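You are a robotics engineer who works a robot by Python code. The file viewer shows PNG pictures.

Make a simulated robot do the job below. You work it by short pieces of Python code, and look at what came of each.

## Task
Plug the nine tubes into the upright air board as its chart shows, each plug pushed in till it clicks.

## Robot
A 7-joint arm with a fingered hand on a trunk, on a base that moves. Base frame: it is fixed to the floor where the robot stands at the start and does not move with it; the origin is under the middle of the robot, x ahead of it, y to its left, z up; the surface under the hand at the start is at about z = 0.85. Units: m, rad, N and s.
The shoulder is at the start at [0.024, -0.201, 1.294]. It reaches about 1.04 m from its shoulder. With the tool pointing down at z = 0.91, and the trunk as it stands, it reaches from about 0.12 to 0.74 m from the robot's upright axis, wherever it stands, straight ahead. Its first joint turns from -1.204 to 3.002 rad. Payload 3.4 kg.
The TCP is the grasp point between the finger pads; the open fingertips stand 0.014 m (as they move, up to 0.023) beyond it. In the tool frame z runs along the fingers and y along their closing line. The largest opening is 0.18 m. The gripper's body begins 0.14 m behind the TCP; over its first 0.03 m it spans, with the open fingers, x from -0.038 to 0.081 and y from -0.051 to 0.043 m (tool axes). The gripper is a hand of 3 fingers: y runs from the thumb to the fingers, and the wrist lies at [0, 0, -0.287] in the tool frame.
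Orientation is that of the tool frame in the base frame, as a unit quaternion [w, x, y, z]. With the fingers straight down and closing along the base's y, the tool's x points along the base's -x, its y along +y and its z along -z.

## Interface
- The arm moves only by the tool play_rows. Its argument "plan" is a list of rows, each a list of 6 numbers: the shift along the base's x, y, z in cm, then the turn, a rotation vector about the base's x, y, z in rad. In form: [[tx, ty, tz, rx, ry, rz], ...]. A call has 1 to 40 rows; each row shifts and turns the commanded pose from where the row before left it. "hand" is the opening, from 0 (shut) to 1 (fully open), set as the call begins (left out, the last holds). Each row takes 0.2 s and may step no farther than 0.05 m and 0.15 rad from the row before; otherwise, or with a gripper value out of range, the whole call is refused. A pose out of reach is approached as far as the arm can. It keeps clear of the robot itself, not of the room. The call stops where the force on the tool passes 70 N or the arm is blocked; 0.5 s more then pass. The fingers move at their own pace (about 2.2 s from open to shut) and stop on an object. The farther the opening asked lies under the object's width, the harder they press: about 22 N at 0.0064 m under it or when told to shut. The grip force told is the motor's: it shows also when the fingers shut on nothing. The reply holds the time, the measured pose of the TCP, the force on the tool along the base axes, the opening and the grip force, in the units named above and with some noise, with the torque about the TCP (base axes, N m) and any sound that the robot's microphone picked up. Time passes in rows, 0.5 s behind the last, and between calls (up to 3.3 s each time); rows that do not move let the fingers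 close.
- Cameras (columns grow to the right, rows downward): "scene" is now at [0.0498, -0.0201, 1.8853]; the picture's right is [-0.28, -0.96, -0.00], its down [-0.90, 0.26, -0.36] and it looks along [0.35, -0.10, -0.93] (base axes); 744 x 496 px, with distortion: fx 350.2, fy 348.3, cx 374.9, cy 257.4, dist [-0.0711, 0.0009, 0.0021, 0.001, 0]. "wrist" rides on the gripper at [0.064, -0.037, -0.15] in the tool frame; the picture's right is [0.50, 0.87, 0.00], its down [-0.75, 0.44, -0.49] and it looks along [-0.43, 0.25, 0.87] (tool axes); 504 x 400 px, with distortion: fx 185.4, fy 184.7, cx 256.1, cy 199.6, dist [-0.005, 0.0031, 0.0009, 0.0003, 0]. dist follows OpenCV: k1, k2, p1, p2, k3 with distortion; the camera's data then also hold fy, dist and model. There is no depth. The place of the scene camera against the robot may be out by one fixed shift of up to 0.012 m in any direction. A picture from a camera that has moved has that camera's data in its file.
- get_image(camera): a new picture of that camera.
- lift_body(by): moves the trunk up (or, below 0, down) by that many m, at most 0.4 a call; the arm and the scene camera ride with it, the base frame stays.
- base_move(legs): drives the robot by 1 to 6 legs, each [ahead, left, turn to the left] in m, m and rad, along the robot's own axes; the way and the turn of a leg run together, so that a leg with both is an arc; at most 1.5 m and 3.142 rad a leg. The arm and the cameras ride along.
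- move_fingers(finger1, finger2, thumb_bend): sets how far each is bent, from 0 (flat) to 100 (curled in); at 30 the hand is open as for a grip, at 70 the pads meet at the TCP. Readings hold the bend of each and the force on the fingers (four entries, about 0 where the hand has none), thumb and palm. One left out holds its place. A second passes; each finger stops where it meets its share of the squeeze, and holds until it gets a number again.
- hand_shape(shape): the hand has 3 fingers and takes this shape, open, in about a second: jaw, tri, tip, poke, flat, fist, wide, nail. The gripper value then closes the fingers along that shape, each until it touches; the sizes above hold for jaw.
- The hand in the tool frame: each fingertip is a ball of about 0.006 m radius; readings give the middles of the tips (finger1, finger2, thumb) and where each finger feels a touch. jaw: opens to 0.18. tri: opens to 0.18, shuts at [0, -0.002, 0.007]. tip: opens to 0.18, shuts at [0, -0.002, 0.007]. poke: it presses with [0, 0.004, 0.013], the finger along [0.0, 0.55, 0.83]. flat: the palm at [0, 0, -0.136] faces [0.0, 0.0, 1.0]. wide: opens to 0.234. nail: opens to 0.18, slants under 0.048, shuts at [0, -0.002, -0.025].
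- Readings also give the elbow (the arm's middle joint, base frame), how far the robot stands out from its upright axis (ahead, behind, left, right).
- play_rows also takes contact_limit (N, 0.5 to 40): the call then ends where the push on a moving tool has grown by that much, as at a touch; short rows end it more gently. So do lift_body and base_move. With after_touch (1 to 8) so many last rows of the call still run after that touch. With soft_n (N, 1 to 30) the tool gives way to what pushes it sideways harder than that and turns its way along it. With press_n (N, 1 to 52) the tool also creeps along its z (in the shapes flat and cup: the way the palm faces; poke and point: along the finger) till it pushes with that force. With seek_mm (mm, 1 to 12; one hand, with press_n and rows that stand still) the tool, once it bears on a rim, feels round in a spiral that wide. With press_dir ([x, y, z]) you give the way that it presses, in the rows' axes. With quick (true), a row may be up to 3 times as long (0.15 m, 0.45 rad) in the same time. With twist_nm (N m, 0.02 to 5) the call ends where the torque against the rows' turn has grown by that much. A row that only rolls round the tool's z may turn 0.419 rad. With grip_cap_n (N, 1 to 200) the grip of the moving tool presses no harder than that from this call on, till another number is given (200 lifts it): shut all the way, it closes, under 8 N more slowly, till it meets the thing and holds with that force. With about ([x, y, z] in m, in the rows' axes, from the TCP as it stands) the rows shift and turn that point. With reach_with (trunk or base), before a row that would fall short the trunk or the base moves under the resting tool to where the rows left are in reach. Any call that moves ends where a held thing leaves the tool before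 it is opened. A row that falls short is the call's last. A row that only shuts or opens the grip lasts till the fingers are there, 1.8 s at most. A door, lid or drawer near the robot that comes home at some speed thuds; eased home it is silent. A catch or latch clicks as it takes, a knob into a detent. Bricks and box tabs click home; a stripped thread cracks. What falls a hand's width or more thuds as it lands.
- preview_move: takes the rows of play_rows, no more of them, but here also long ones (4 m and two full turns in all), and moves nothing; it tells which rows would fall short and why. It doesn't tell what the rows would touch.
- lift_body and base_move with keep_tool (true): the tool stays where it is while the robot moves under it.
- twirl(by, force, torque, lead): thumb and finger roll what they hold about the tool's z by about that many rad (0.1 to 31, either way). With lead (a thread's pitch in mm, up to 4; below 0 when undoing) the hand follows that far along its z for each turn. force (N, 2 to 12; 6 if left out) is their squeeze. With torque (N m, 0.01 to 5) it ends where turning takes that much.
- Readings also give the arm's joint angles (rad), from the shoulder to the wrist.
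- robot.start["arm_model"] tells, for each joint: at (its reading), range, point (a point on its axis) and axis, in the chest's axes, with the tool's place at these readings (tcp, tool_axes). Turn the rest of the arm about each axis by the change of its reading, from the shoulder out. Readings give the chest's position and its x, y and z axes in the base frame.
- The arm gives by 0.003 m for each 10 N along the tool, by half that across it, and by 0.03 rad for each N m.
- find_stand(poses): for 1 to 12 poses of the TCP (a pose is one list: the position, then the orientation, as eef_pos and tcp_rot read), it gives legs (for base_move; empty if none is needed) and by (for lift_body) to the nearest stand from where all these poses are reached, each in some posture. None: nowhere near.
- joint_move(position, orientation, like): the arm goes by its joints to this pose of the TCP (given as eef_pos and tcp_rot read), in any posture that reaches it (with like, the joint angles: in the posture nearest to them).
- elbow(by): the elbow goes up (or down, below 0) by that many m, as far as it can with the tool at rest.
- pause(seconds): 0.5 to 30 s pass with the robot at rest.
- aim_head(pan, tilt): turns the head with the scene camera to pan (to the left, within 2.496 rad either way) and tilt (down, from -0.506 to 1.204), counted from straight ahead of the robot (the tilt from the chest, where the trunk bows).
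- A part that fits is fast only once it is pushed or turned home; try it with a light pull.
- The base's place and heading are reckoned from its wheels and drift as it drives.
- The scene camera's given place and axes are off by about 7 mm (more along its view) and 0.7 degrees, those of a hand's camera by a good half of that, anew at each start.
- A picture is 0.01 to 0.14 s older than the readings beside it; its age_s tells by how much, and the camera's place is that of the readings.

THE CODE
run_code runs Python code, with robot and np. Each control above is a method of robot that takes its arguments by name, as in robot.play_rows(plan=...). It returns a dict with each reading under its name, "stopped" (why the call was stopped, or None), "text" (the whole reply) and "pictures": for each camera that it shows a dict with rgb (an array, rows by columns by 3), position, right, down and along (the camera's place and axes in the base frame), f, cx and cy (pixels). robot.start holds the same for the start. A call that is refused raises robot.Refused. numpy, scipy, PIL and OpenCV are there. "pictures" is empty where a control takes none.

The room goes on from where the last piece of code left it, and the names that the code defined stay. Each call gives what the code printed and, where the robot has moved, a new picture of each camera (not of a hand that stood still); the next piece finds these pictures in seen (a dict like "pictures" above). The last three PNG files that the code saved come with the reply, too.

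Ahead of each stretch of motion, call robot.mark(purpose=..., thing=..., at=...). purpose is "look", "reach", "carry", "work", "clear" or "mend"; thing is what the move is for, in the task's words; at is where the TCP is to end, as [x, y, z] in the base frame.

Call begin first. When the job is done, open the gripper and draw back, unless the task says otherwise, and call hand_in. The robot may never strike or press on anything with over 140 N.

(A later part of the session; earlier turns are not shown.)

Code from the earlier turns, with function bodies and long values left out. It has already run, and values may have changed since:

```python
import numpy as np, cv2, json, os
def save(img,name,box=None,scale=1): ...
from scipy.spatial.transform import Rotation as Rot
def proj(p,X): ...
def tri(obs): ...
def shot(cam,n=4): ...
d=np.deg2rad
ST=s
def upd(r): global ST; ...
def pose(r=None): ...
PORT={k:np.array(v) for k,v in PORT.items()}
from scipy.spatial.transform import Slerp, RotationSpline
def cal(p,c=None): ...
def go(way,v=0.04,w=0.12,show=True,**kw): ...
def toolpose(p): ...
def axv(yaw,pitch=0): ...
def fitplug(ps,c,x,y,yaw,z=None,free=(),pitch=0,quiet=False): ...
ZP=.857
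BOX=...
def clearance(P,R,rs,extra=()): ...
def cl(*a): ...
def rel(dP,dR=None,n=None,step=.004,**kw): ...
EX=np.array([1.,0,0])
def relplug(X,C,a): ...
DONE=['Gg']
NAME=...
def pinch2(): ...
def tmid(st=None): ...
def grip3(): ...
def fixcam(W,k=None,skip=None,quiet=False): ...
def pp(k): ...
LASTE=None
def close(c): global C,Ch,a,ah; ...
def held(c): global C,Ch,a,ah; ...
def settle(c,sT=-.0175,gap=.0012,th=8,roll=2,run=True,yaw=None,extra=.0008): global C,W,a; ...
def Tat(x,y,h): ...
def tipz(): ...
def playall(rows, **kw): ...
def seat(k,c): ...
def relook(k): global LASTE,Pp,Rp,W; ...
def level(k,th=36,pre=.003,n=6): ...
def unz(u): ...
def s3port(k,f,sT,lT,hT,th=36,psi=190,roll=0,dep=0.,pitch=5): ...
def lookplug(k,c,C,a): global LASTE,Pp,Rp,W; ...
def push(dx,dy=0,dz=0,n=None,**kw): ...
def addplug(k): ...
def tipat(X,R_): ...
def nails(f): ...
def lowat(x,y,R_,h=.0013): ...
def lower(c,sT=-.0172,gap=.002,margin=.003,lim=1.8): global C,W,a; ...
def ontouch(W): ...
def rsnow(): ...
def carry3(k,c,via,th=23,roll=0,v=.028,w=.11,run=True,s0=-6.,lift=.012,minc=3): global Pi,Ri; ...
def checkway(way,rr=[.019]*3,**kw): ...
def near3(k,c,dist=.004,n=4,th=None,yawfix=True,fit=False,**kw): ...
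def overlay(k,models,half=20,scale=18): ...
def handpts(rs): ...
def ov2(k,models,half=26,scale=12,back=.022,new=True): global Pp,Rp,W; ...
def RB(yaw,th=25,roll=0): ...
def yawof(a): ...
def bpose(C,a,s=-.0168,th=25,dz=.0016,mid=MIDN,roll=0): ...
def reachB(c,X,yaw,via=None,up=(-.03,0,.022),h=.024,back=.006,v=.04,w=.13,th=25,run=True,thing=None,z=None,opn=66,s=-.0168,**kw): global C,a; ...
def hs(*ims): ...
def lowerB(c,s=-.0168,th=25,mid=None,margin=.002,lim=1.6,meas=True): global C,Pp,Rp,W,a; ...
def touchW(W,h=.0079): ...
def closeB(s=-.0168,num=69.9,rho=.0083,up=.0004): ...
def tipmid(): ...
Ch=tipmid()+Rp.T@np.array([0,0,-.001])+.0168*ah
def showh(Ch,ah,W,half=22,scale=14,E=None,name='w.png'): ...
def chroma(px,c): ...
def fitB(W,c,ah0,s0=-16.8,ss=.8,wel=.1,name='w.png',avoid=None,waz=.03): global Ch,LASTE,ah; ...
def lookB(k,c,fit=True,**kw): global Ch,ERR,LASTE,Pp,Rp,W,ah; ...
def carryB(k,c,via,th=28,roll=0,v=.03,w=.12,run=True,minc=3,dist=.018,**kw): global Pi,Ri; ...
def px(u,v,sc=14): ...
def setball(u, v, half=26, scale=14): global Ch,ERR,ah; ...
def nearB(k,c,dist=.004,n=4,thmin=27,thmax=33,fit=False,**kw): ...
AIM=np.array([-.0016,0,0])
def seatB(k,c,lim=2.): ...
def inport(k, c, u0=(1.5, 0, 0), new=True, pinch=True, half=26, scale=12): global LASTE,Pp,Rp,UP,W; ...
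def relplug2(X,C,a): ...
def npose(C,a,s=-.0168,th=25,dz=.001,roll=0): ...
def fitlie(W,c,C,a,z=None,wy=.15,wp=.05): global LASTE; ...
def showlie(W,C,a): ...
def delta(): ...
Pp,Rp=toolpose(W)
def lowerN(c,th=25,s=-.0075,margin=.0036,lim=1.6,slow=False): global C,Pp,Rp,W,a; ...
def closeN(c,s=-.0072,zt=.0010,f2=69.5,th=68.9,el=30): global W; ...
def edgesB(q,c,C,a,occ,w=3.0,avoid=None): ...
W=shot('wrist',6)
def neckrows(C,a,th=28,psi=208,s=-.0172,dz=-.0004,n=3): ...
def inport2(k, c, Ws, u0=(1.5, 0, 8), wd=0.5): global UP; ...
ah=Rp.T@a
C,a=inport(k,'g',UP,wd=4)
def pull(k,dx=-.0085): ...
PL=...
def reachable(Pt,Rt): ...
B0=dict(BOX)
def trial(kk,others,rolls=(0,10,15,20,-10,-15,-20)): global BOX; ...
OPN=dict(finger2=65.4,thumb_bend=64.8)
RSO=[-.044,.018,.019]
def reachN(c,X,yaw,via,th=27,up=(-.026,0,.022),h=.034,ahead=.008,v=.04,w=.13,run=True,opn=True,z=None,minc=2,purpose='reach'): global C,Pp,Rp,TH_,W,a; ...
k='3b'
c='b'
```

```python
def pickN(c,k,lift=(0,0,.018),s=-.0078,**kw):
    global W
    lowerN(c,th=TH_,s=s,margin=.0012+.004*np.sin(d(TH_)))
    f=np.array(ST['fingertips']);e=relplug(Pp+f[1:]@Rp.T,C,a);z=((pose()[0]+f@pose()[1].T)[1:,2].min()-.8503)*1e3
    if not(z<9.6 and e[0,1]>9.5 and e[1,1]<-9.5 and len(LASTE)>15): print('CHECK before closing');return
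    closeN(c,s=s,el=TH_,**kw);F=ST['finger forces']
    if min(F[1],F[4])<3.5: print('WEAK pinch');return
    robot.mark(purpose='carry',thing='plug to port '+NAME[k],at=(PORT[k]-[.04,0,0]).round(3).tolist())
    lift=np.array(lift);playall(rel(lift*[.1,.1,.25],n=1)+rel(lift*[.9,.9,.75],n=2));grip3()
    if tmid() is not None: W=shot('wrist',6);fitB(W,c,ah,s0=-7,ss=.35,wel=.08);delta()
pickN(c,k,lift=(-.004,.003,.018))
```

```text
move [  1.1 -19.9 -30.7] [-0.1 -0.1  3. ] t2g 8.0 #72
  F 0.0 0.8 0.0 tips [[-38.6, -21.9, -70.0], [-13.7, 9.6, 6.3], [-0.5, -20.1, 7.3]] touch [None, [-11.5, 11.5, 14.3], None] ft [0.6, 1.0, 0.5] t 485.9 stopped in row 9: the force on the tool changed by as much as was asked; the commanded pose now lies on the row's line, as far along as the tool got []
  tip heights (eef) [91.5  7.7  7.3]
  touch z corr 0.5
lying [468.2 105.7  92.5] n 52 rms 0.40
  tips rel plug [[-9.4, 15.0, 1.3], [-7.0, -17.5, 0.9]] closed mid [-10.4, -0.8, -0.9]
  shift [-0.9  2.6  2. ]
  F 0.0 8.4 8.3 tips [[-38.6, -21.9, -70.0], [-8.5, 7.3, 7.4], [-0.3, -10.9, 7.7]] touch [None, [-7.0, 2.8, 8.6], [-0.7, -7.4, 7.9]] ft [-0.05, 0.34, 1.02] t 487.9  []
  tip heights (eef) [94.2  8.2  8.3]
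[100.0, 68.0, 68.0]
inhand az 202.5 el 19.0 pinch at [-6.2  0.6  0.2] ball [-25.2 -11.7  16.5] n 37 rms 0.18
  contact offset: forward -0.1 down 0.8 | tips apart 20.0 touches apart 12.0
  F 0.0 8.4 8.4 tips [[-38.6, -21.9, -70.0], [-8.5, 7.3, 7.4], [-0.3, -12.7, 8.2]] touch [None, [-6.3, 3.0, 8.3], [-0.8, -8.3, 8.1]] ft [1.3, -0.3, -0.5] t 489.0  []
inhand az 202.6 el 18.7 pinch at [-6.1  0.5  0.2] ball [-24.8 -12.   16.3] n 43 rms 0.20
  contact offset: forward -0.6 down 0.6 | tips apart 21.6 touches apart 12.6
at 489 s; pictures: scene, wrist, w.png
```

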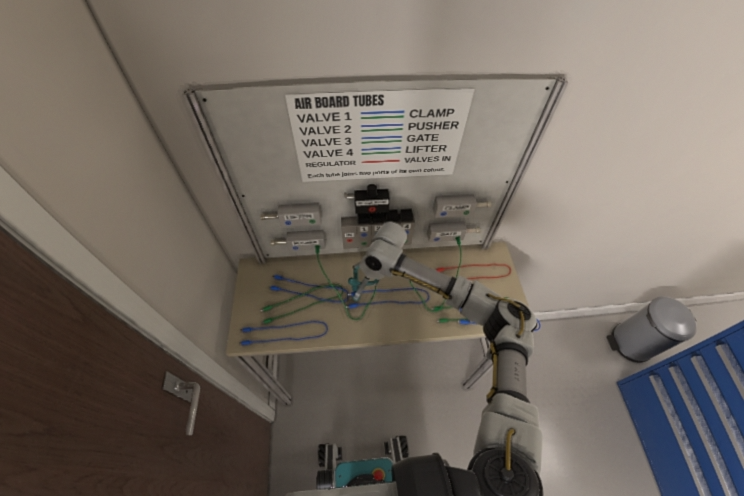

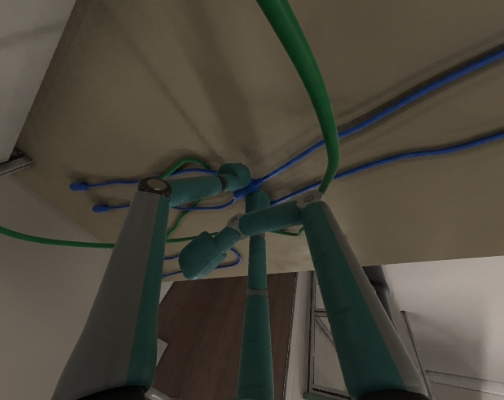

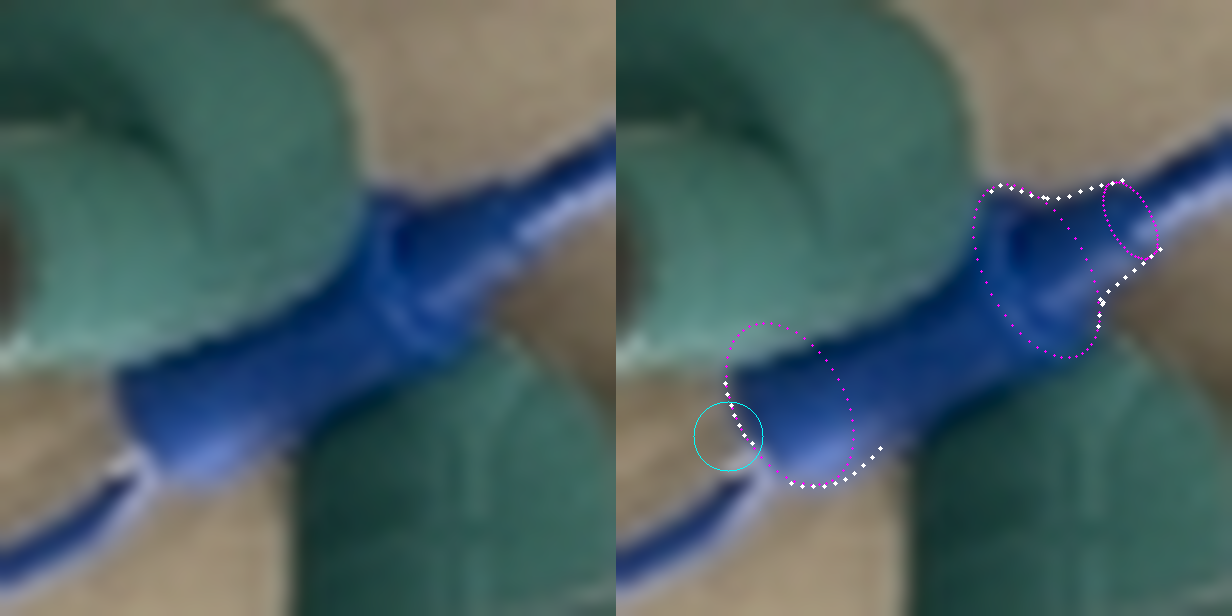

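```python
carryB(k,c,[((.462,.125,.93),.03),((.468,.10,1.005),.3),((.495,.02,1.035),.75)],th=21,s0=-6.2,ss=.4,wel=.08,dist=.014);delta()
```

```text
way: 18 rows, least clearance valves 26.0 #30 at row 17 | every row is in reach
at hole sol 11.6 #0 home sol 2.1 #0 sight [ 0.67  0.28 -0.69]
  F 0.1 8.3 8.3 tips [[-38.6, -21.9, -70.0], [-8.5, 7.3, 7.4], [-0.3, -12.7, 8.2]] touch [None, [-6.4, 3.2, 8.1], [-1.3, -7.7, 7.3]] ft [0.0, 1.0, 0.0] t 493.1  []
[1.265, 0.607, -1.161, 1.749, 1.026, -1.641, -0.958]
portfit n 40 r 9.38 rms 0.17
fixcam ['Gb', 'Rr', '1b', '4b', '4g', '3b'] [1.41 2.19 0.13 0.07 0.05 0.14] res px 0.14
inhand az 196.7 el 17.9 pinch at [-5.9  0.9  0.2] ball [-25.8  -9.7  15.4] n 25 rms 0.20
ball-port [-12.5  -2.1   9.5] plug yaw 5.6 pitch 2.8
  contact offset: forward -0.7 down 0.1 | tips apart 21.6 touches apart 12.1
at 494 s; pictures: scene, wrist, w.png
```

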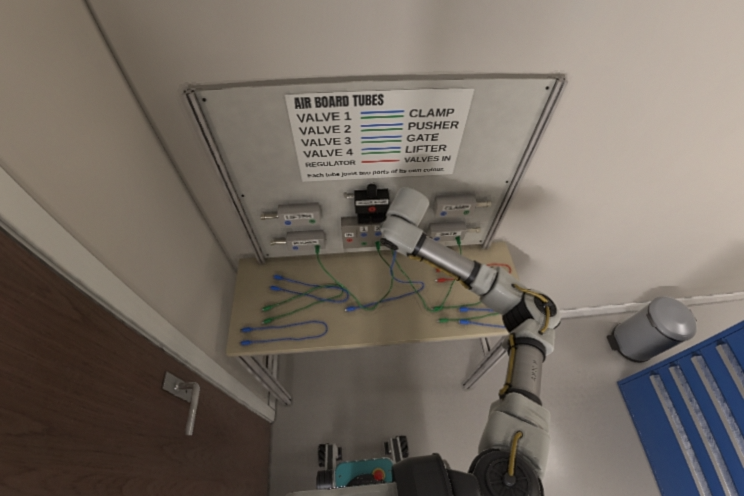

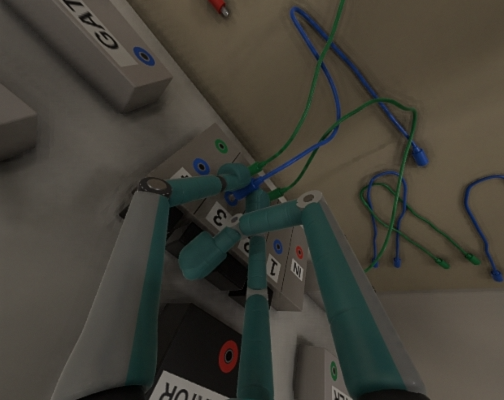

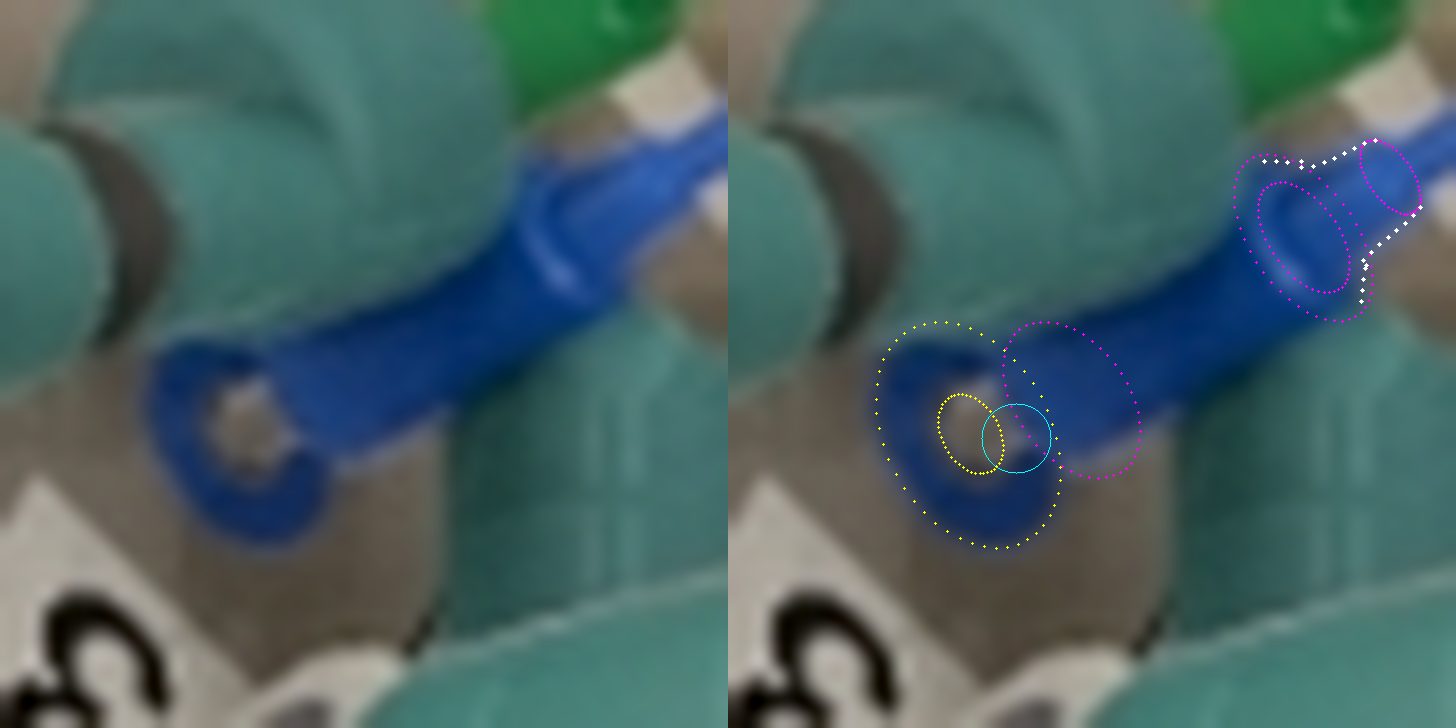

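```python
setball(268,430)   # body pose first (old ball length)
BALL=.0198;ERR=Pp+Rp@(Ch+BALL*ah)-PORT[k]
nearB(k,c,thmin=19.5,thmax=30,n=3)
```

```text
setball: shift [-0.2 -1.6  0.1] ball-port [-11.8  -3.5   9.6] yaw 2.3 pitch 3.0
move [ 6.3  3.7 -6.2] tilt 19.5 clear 5 mm in valves 7.9 #31
  F 0.0 7.4 7.0 tips [[-38.6, -21.9, -70.0], [-6.8, 6.6, 6.4], [0.6, -10.5, 7.4]] touch [None, [-5.1, 3.7, 8.9], [-0.8, -7.9, 8.2]] ft [-0.5, 0.4, -0.4] t 496.4  []
portfit n 39 r 9.36 rms 0.22
fixcam ['Gb', '1b', '4b', '4g', '3b'] [-0.1   2.08  0.62  0.12  0.01  0.07] res px 0.05
ball-port [-4.9 -0.2  3.6] plug yaw -0.2 pitch 1.9
at 498 s; pictures: scene, wrist, w.png
```

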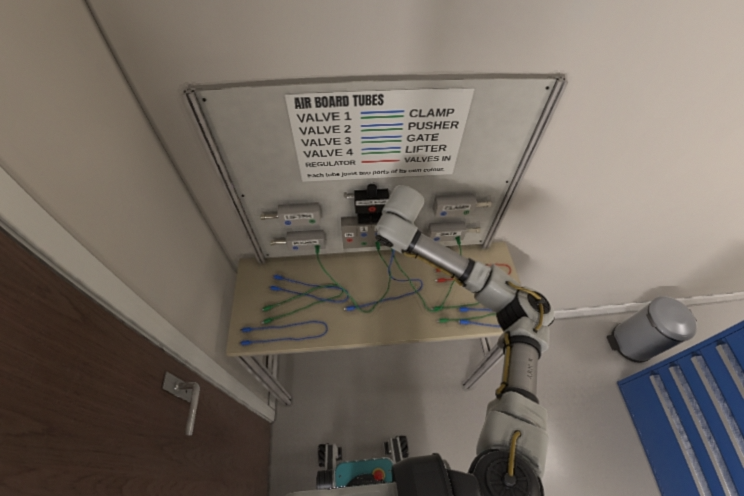

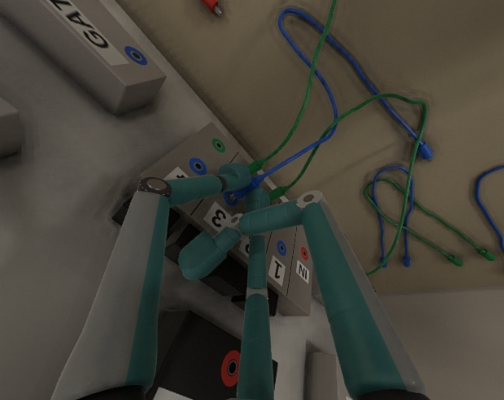

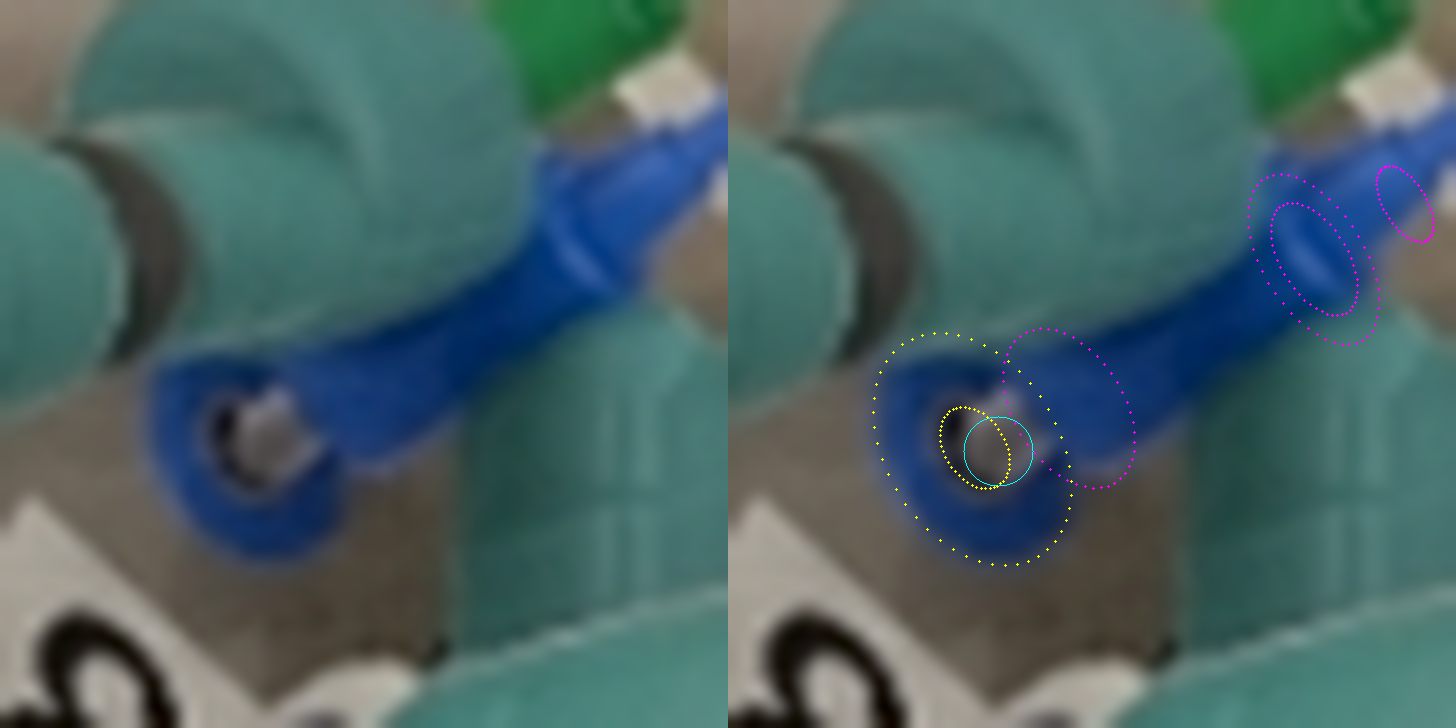

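```python
def shiftball(u,v):
    global Ch,ah
    a0=ah.copy();setball(u,v);B=Ch+BALL*ah;ah=a0;Ch=B-BALL*ah
def enter(k,c,dx=.0075):
    dP=AIM-ERR;print('  enter',(dP*1e3).round(1))
    playall(rel(dP*.6,n=1)+rel(dP*.4,n=1)+rel([dx,0,-.0002],n=5)+[[0]*6]*2);grip3();print('  now',ST['ft_force']);delta()
    return inport(k,c,(1.5,0,0),wd=.5)
shiftball(274,438)
C,a=enter(k,c)
```

```text
setball: shift [ 0.9 -0.2  0.5] ball-port [-5.5 -0.6  2.9] yaw -1.2 pitch 0.4
  enter [ 3.9  0.6 -2.9]
  F 0.1 8.4 8.1 tips [[-38.6, -21.9, -70.0], [-5.7, 7.8, 6.6], [0.0, -8.5, 7.2]] touch [None, [-4.5, 4.3, 12.8], [-1.2, -5.5, 9.1]] ft [-6.16, 0.1, -0.77] t 499.6  []
  now [-7.0, -0.4, -0.2]
  contact offset: forward 1.3 down 3.8 | tips apart 17.3 touches apart 11.0
in port: dep 0.3 yaw -0.2 pitch 11.7 n 25 tips rel [[-5.3, 11.4, 4.6], [-4.8, -5.9, 4.2]] pinch [-4.4, 2.5, 0.4]
at 500 s; pictures: scene, wrist, w.png
```

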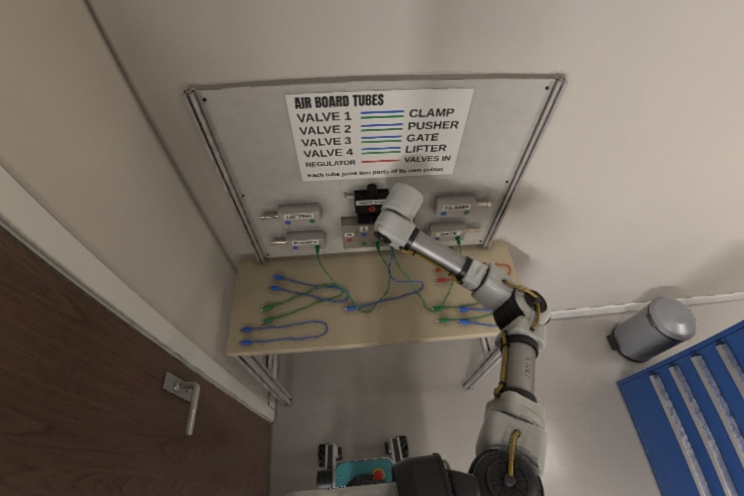

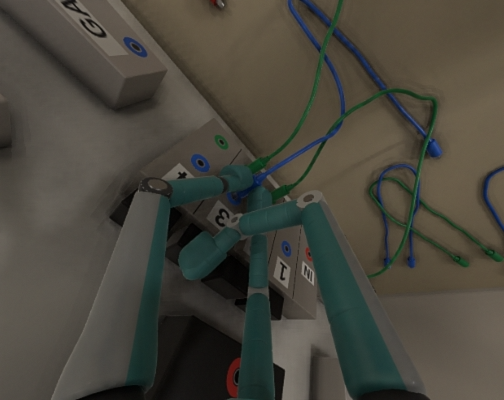

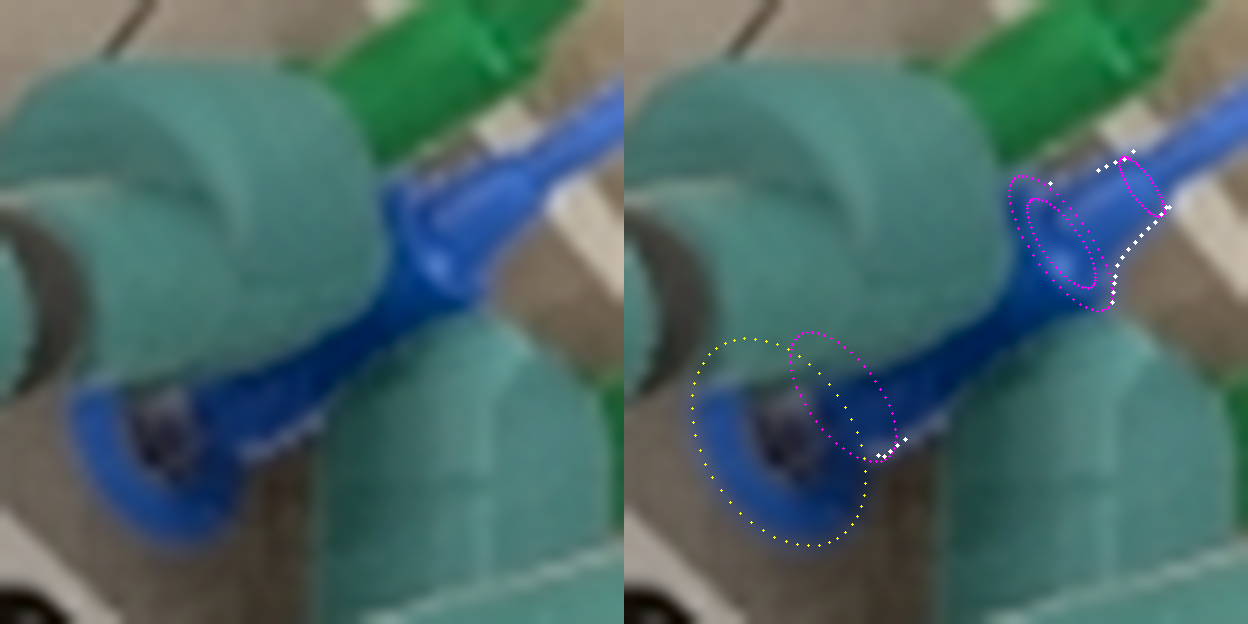

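```python
playall(rel([-.0013,0,.001],n=1)+rel([0,0,.0036],n=3)+[[0]*6]*2);grip3();print('  now',ST['ft_force']);delta()
C,a=inport(k,c,(1.,0,3),wd=.5)
```

```text
F 0.0 0.0 0.0 tips [[-38.6, -21.9, -70.0], [-6.9, 3.8, 6.7], [-0.2, -11.8, 6.7]] touch [None, None, None] ft [1.1, 0.2, -1.4] t 500.9 stopped in row 5: the held thing left the tool; the commanded pose is now the measured one []
  now [1.1, 0.2, -1.4]
in port: dep 1.0 yaw 0.0 pitch 3.0 n 0 tips rel [[-2.1, 7.4, 4.9], [-3.0, -9.6, 4.9]]
at 501 s; pictures: scene, wrist, w.png
```

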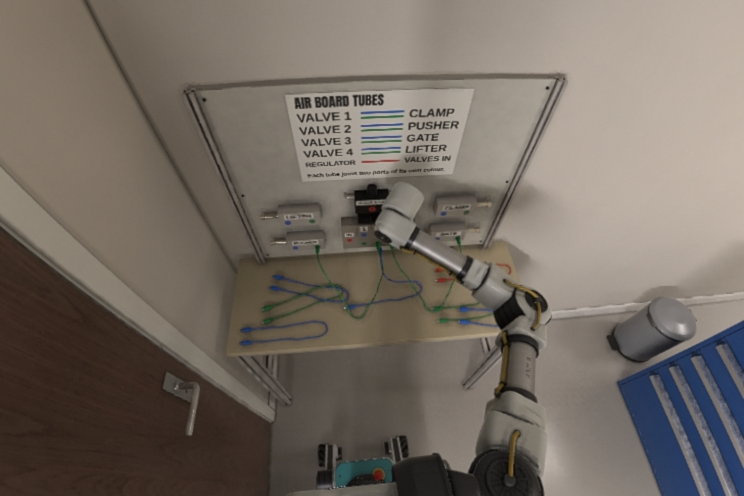

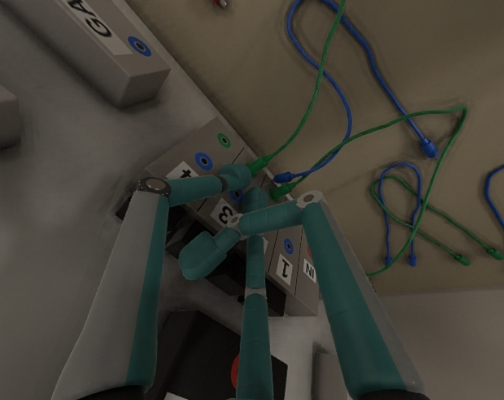

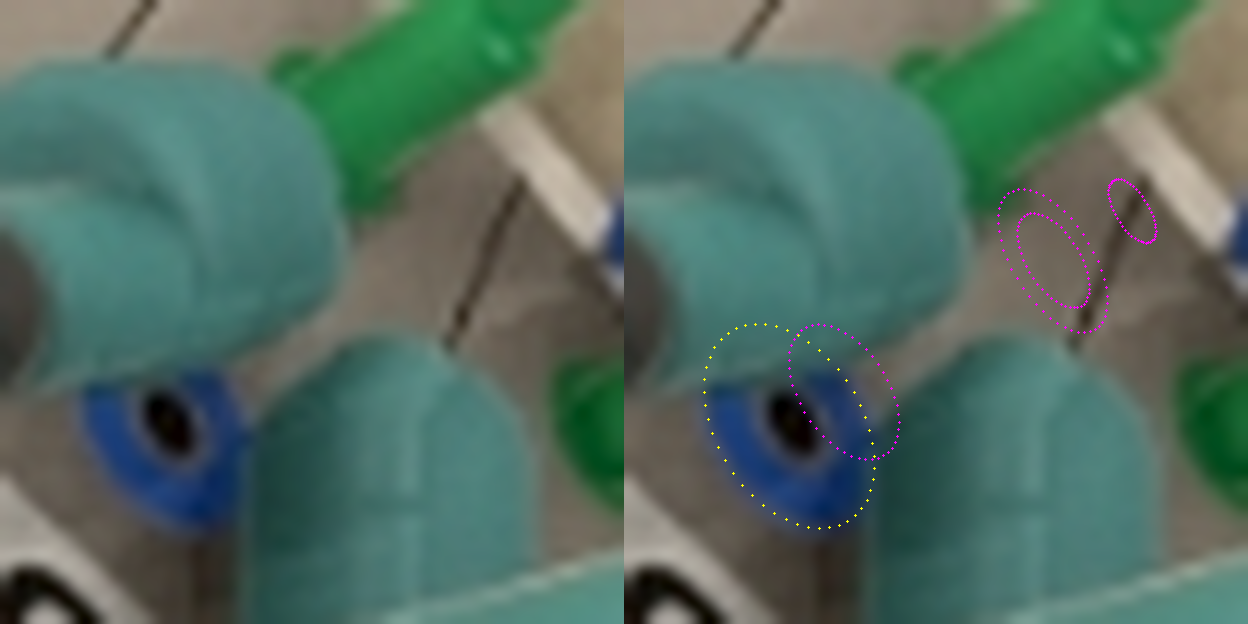

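```python
W=fixcam(shot('wrist',6),'3b',quiet=True);Pp,Rp=toolpose(W);S=shot('scene',8)
def big(p,cen,half,scale,gain=1.7):
    x0,y0=int(cen[0]-half[0]),int(cen[1]-half[1]);im=np.clip(p['rgb'][max(0,y0):y0+2*half[1],max(0,x0):x0+2*half[0]]*gain,0,255).astype(np.uint8)
    print('origin',max(0,x0),max(0,y0),'scale',scale);return cv2.resize(im,None,fx=scale,fy=scale,interpolation=cv2.INTER_CUBIC)
save(big(W,(340,130),(130,110),4,2.),'w.png');save(big(S,(385,280),(60,45),9,1.4),'s.png')
```

```text
origin 210 20 scale 4
origin 325 235 scale 9
at 501 s; pictures: w.png, s.png
```

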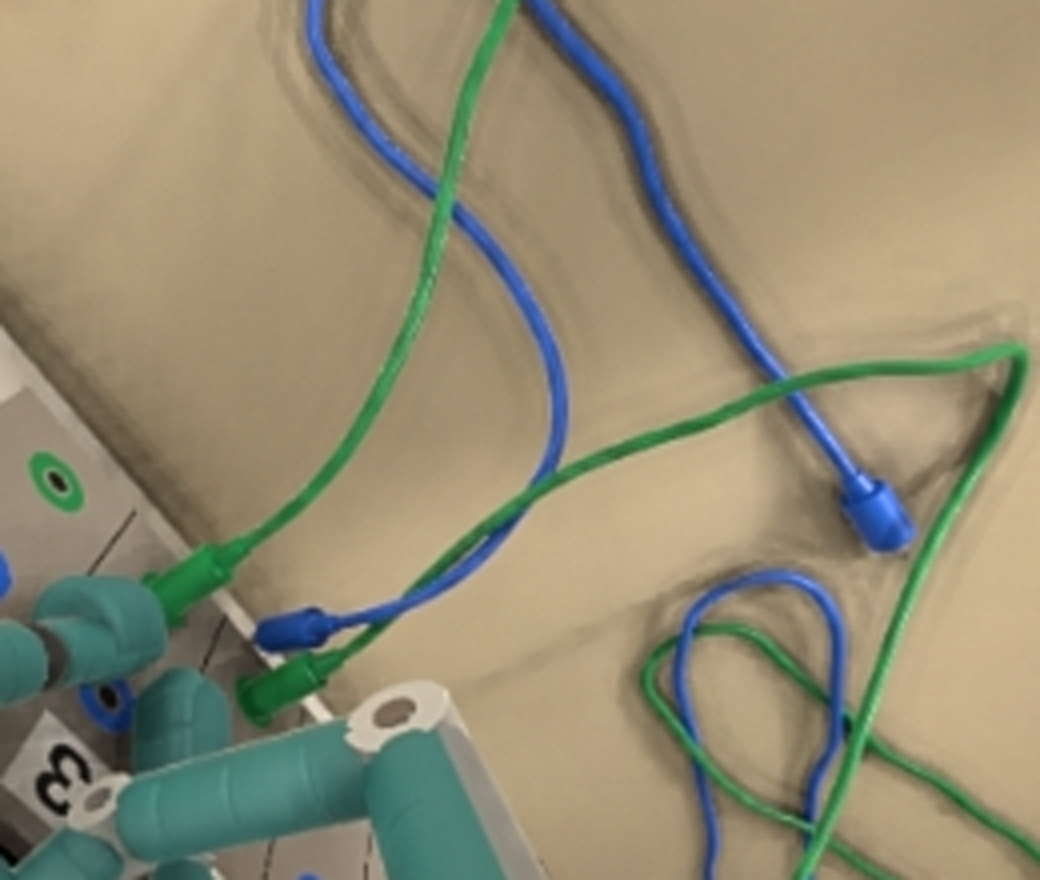

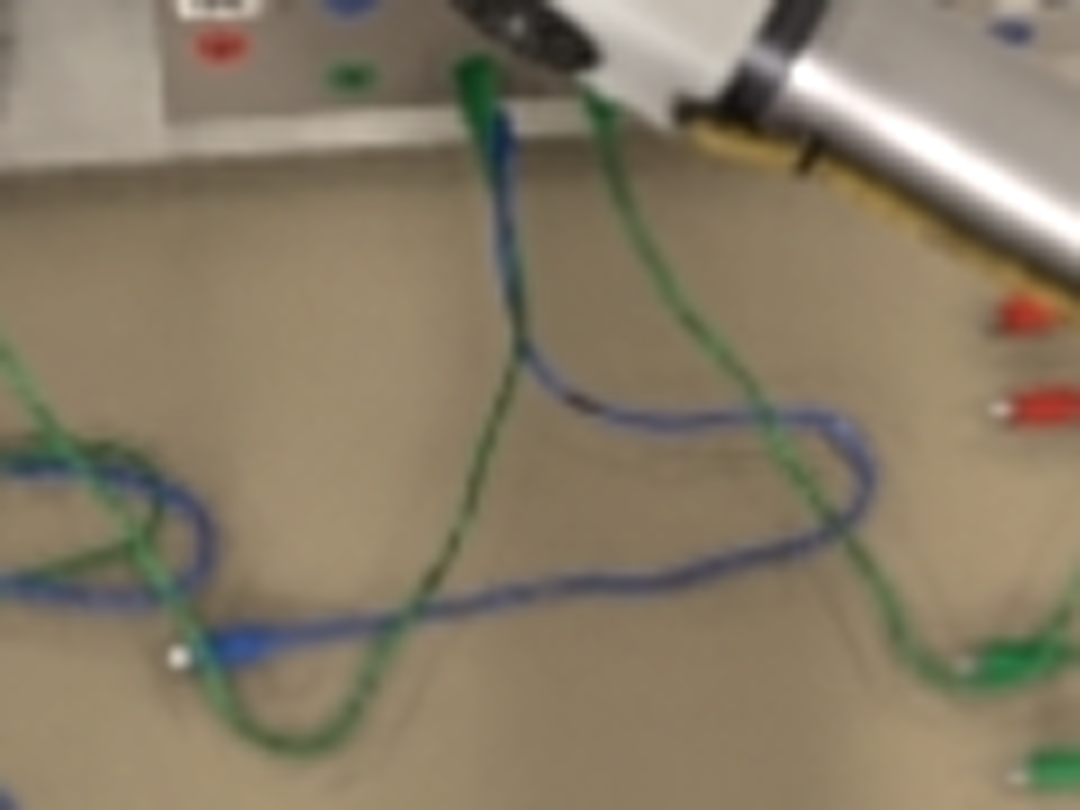

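```python
import time, inspect
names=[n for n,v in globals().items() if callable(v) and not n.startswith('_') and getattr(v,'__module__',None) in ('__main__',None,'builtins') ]
print(names)
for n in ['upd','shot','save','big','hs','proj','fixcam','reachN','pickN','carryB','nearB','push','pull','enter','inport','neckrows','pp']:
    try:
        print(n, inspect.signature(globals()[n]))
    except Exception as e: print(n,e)
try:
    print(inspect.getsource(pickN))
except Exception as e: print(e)
```

```text
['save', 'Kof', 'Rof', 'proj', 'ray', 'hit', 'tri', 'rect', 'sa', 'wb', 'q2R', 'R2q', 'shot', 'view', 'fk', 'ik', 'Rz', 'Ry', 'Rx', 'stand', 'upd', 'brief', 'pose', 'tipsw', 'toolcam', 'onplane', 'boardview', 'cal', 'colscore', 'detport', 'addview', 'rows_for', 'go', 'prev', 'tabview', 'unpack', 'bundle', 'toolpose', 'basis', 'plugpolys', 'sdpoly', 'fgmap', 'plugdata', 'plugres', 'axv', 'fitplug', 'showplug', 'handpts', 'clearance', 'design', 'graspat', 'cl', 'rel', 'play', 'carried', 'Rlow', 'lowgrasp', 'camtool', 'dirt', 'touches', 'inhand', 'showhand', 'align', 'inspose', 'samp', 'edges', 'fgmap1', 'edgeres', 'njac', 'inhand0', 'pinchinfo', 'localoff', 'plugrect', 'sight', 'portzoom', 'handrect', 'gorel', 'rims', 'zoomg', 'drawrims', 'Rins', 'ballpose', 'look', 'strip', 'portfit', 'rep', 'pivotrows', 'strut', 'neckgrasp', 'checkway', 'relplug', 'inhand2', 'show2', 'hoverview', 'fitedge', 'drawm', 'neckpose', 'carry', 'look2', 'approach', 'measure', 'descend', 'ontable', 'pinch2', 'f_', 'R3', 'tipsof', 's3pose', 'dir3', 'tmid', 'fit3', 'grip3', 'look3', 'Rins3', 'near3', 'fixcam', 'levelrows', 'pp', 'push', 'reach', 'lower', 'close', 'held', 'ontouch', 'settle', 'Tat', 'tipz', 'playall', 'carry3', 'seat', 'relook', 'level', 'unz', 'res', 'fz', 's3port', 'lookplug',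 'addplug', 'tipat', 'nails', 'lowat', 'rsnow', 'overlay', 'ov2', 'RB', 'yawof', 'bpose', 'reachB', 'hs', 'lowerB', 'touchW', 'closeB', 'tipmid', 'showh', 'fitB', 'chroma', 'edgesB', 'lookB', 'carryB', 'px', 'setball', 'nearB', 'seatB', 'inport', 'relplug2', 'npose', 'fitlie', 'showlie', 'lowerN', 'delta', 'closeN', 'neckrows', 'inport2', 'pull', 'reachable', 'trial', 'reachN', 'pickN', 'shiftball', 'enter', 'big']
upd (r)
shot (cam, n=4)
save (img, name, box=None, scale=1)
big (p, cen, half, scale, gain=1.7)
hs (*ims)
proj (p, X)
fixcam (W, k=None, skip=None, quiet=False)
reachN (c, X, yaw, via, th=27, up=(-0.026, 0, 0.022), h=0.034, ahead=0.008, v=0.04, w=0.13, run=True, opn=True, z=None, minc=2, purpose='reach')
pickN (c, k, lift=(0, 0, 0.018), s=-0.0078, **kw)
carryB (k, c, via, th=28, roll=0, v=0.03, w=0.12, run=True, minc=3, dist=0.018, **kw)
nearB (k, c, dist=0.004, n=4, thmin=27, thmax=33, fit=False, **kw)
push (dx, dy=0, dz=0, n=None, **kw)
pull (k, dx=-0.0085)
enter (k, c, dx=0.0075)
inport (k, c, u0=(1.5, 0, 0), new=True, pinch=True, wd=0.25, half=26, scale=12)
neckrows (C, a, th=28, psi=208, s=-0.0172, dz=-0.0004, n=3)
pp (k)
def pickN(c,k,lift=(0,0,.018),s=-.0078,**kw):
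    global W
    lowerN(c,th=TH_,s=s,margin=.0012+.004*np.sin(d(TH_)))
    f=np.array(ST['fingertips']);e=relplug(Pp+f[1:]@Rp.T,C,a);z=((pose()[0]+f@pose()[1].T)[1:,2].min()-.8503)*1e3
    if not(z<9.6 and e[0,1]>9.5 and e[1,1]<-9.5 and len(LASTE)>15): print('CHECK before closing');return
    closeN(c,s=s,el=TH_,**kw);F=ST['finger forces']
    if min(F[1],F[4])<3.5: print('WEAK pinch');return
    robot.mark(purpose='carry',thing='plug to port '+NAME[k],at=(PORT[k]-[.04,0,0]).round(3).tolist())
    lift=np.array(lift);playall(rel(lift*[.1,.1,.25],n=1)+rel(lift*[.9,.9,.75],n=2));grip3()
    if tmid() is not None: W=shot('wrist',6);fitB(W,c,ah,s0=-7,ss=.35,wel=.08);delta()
at 501 s; pictures: none, as the robot has not moved
```

```python
S=shot('scene',6);W=fixcam(shot('wrist',6));Pp,Rp=toolpose(W)
print(pose()[0],Pp, ST['bend'])
save(W['rgb'],'w0.png',scale=2)
save(S['rgb'],'s0.png',box=(280,170,480,370),scale=5)
save(hs(big(W,(283,177),45,8),big(S,(380,251),30,12)),'w.png')
```

```text
fixcam ['Gb', '1b', '4b', '4g'] [-0.38  0.34  0.3   0.01 -0.02  0.08] res px 0.04
[ 0.5625 -0.0233  1.031 ] [ 0.5625 -0.0226  1.0313] [100.0, 69.0, 68.0]
Traceback (most recent call last):
  File "code324", line 5, in <module>
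    save(hs(big(W,(283,177),45,8),big(S,(380,251),30,12)),'w.png')
            ~~~^^^^^^^^^^^^^^^^^^
  File "code319", line 3, in big
    x0,y0=int(cen[0]-half[0]),int(cen[1]-half[1]);im=np.clip(p['rgb'][max(0,y0):y0+2*half[1],max(0,x0):x0+2*half[0]]*gain,0,255).astype(np.uint8)
                     ~~~~^^^
TypeError: 'int' object is not subscriptable
at 501 s; pictures: w0.png, s0.png
```

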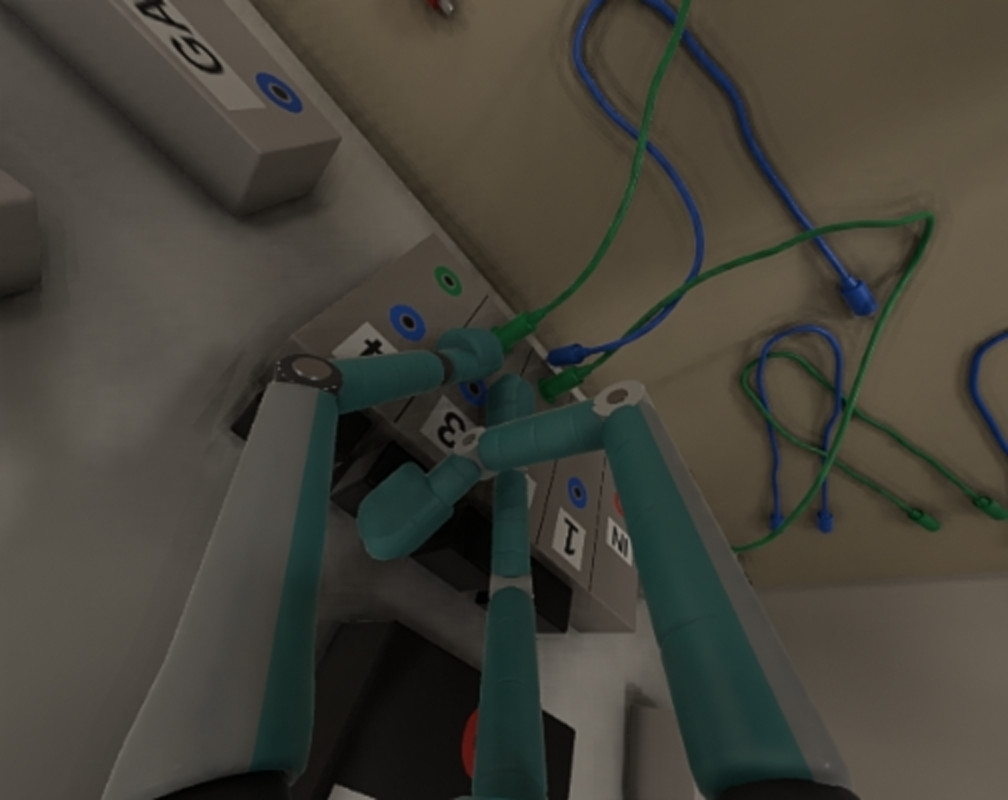

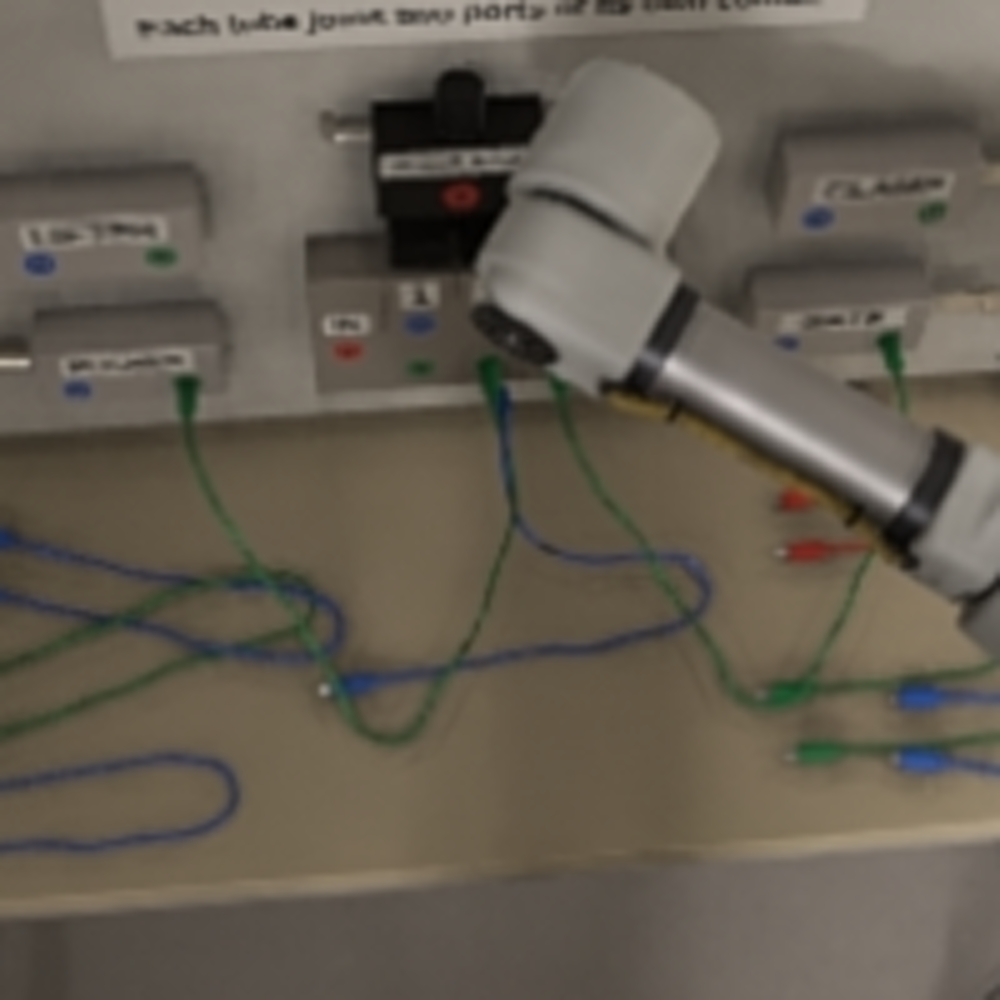

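```python
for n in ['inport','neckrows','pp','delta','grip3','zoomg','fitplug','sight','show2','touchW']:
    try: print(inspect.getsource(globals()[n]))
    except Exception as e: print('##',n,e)
save(hs(big(W,(315,160),(55,45),9),big(S,(382,262),(22,27),15)),'w.png')
qW,qS=cal(W),cal(S)
print(tri([(qW,np.array([283,177.])),(qS,np.array([380.5,251.]))]))
for j in ['2g','3g']:
    print(j,proj(qS,PORT[j]-[.011,0,0]),proj(qW,PORT[j]-[.011,0,0]))
print(qW['position'],qS['position'])
```

```text
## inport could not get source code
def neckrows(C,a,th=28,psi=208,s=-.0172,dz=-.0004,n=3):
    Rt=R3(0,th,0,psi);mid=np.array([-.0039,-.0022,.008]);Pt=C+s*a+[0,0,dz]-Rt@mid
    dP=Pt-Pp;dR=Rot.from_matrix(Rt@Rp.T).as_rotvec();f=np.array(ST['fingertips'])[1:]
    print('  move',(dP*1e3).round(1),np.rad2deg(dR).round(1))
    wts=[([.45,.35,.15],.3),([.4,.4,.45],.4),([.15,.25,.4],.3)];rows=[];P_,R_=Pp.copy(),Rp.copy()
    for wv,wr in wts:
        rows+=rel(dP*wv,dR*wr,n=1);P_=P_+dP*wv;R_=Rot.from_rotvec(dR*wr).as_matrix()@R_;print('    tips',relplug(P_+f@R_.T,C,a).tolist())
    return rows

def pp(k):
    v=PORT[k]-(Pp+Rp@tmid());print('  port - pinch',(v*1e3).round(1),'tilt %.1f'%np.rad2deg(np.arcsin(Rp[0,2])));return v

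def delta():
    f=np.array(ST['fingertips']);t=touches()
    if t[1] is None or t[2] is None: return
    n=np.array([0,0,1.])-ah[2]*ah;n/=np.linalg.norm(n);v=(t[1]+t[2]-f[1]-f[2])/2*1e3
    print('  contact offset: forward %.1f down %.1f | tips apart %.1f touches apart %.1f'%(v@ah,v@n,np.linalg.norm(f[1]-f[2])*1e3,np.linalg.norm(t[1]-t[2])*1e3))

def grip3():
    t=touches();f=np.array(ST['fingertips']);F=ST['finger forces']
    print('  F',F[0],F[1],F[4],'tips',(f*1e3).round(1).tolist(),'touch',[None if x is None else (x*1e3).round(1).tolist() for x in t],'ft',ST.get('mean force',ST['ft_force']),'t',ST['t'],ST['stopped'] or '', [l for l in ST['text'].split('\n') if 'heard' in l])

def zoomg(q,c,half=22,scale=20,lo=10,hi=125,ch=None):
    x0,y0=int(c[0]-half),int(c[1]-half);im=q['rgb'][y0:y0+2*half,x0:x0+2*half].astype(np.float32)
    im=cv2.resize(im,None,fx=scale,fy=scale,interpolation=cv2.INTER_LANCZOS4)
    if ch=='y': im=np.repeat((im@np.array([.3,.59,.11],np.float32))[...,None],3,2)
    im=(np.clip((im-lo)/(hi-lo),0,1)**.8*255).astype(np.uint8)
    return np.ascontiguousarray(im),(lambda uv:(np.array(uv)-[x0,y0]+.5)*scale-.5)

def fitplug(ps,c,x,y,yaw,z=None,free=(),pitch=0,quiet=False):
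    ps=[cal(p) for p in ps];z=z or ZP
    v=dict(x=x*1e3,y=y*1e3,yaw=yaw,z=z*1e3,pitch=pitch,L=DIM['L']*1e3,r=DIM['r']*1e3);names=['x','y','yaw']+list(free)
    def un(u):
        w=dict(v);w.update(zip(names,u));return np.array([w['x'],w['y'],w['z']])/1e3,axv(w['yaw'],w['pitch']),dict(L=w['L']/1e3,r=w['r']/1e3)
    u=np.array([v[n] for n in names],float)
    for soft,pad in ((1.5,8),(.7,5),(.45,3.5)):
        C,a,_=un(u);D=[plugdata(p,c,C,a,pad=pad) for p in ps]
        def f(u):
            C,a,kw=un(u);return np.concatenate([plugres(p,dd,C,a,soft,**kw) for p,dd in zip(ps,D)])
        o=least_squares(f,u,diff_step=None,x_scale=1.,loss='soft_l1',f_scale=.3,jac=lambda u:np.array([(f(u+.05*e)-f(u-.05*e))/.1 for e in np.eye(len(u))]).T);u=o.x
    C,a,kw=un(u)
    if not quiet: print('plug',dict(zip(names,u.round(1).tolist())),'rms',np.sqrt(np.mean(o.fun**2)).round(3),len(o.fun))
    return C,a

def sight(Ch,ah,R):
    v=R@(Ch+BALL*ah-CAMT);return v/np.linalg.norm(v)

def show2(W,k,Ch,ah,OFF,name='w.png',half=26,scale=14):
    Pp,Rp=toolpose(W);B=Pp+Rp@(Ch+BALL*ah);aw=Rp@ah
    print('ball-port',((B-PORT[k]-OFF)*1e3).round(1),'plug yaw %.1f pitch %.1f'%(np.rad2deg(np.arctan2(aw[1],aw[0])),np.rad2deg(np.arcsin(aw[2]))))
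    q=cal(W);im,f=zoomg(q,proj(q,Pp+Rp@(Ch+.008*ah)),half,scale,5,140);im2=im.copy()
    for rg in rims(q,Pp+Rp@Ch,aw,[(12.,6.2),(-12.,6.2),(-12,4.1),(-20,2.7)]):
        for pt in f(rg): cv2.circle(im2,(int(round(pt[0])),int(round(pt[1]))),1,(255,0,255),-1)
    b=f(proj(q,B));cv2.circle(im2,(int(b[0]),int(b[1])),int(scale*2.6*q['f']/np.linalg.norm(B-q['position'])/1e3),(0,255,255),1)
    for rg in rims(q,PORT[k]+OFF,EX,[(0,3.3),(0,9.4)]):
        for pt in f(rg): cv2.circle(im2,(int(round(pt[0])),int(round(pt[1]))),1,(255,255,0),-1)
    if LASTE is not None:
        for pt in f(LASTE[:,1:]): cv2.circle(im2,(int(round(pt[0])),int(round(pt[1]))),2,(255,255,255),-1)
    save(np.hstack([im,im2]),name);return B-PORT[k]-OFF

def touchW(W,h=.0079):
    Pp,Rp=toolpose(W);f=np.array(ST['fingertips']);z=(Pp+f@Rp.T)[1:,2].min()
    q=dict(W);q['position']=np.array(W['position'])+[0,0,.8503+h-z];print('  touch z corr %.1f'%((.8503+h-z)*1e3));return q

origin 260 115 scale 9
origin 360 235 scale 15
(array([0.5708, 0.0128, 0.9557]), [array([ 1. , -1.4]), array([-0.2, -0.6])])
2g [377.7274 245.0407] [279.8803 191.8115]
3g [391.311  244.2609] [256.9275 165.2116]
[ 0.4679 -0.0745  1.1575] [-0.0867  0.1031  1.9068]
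at 501 s; pictures: w.png
```

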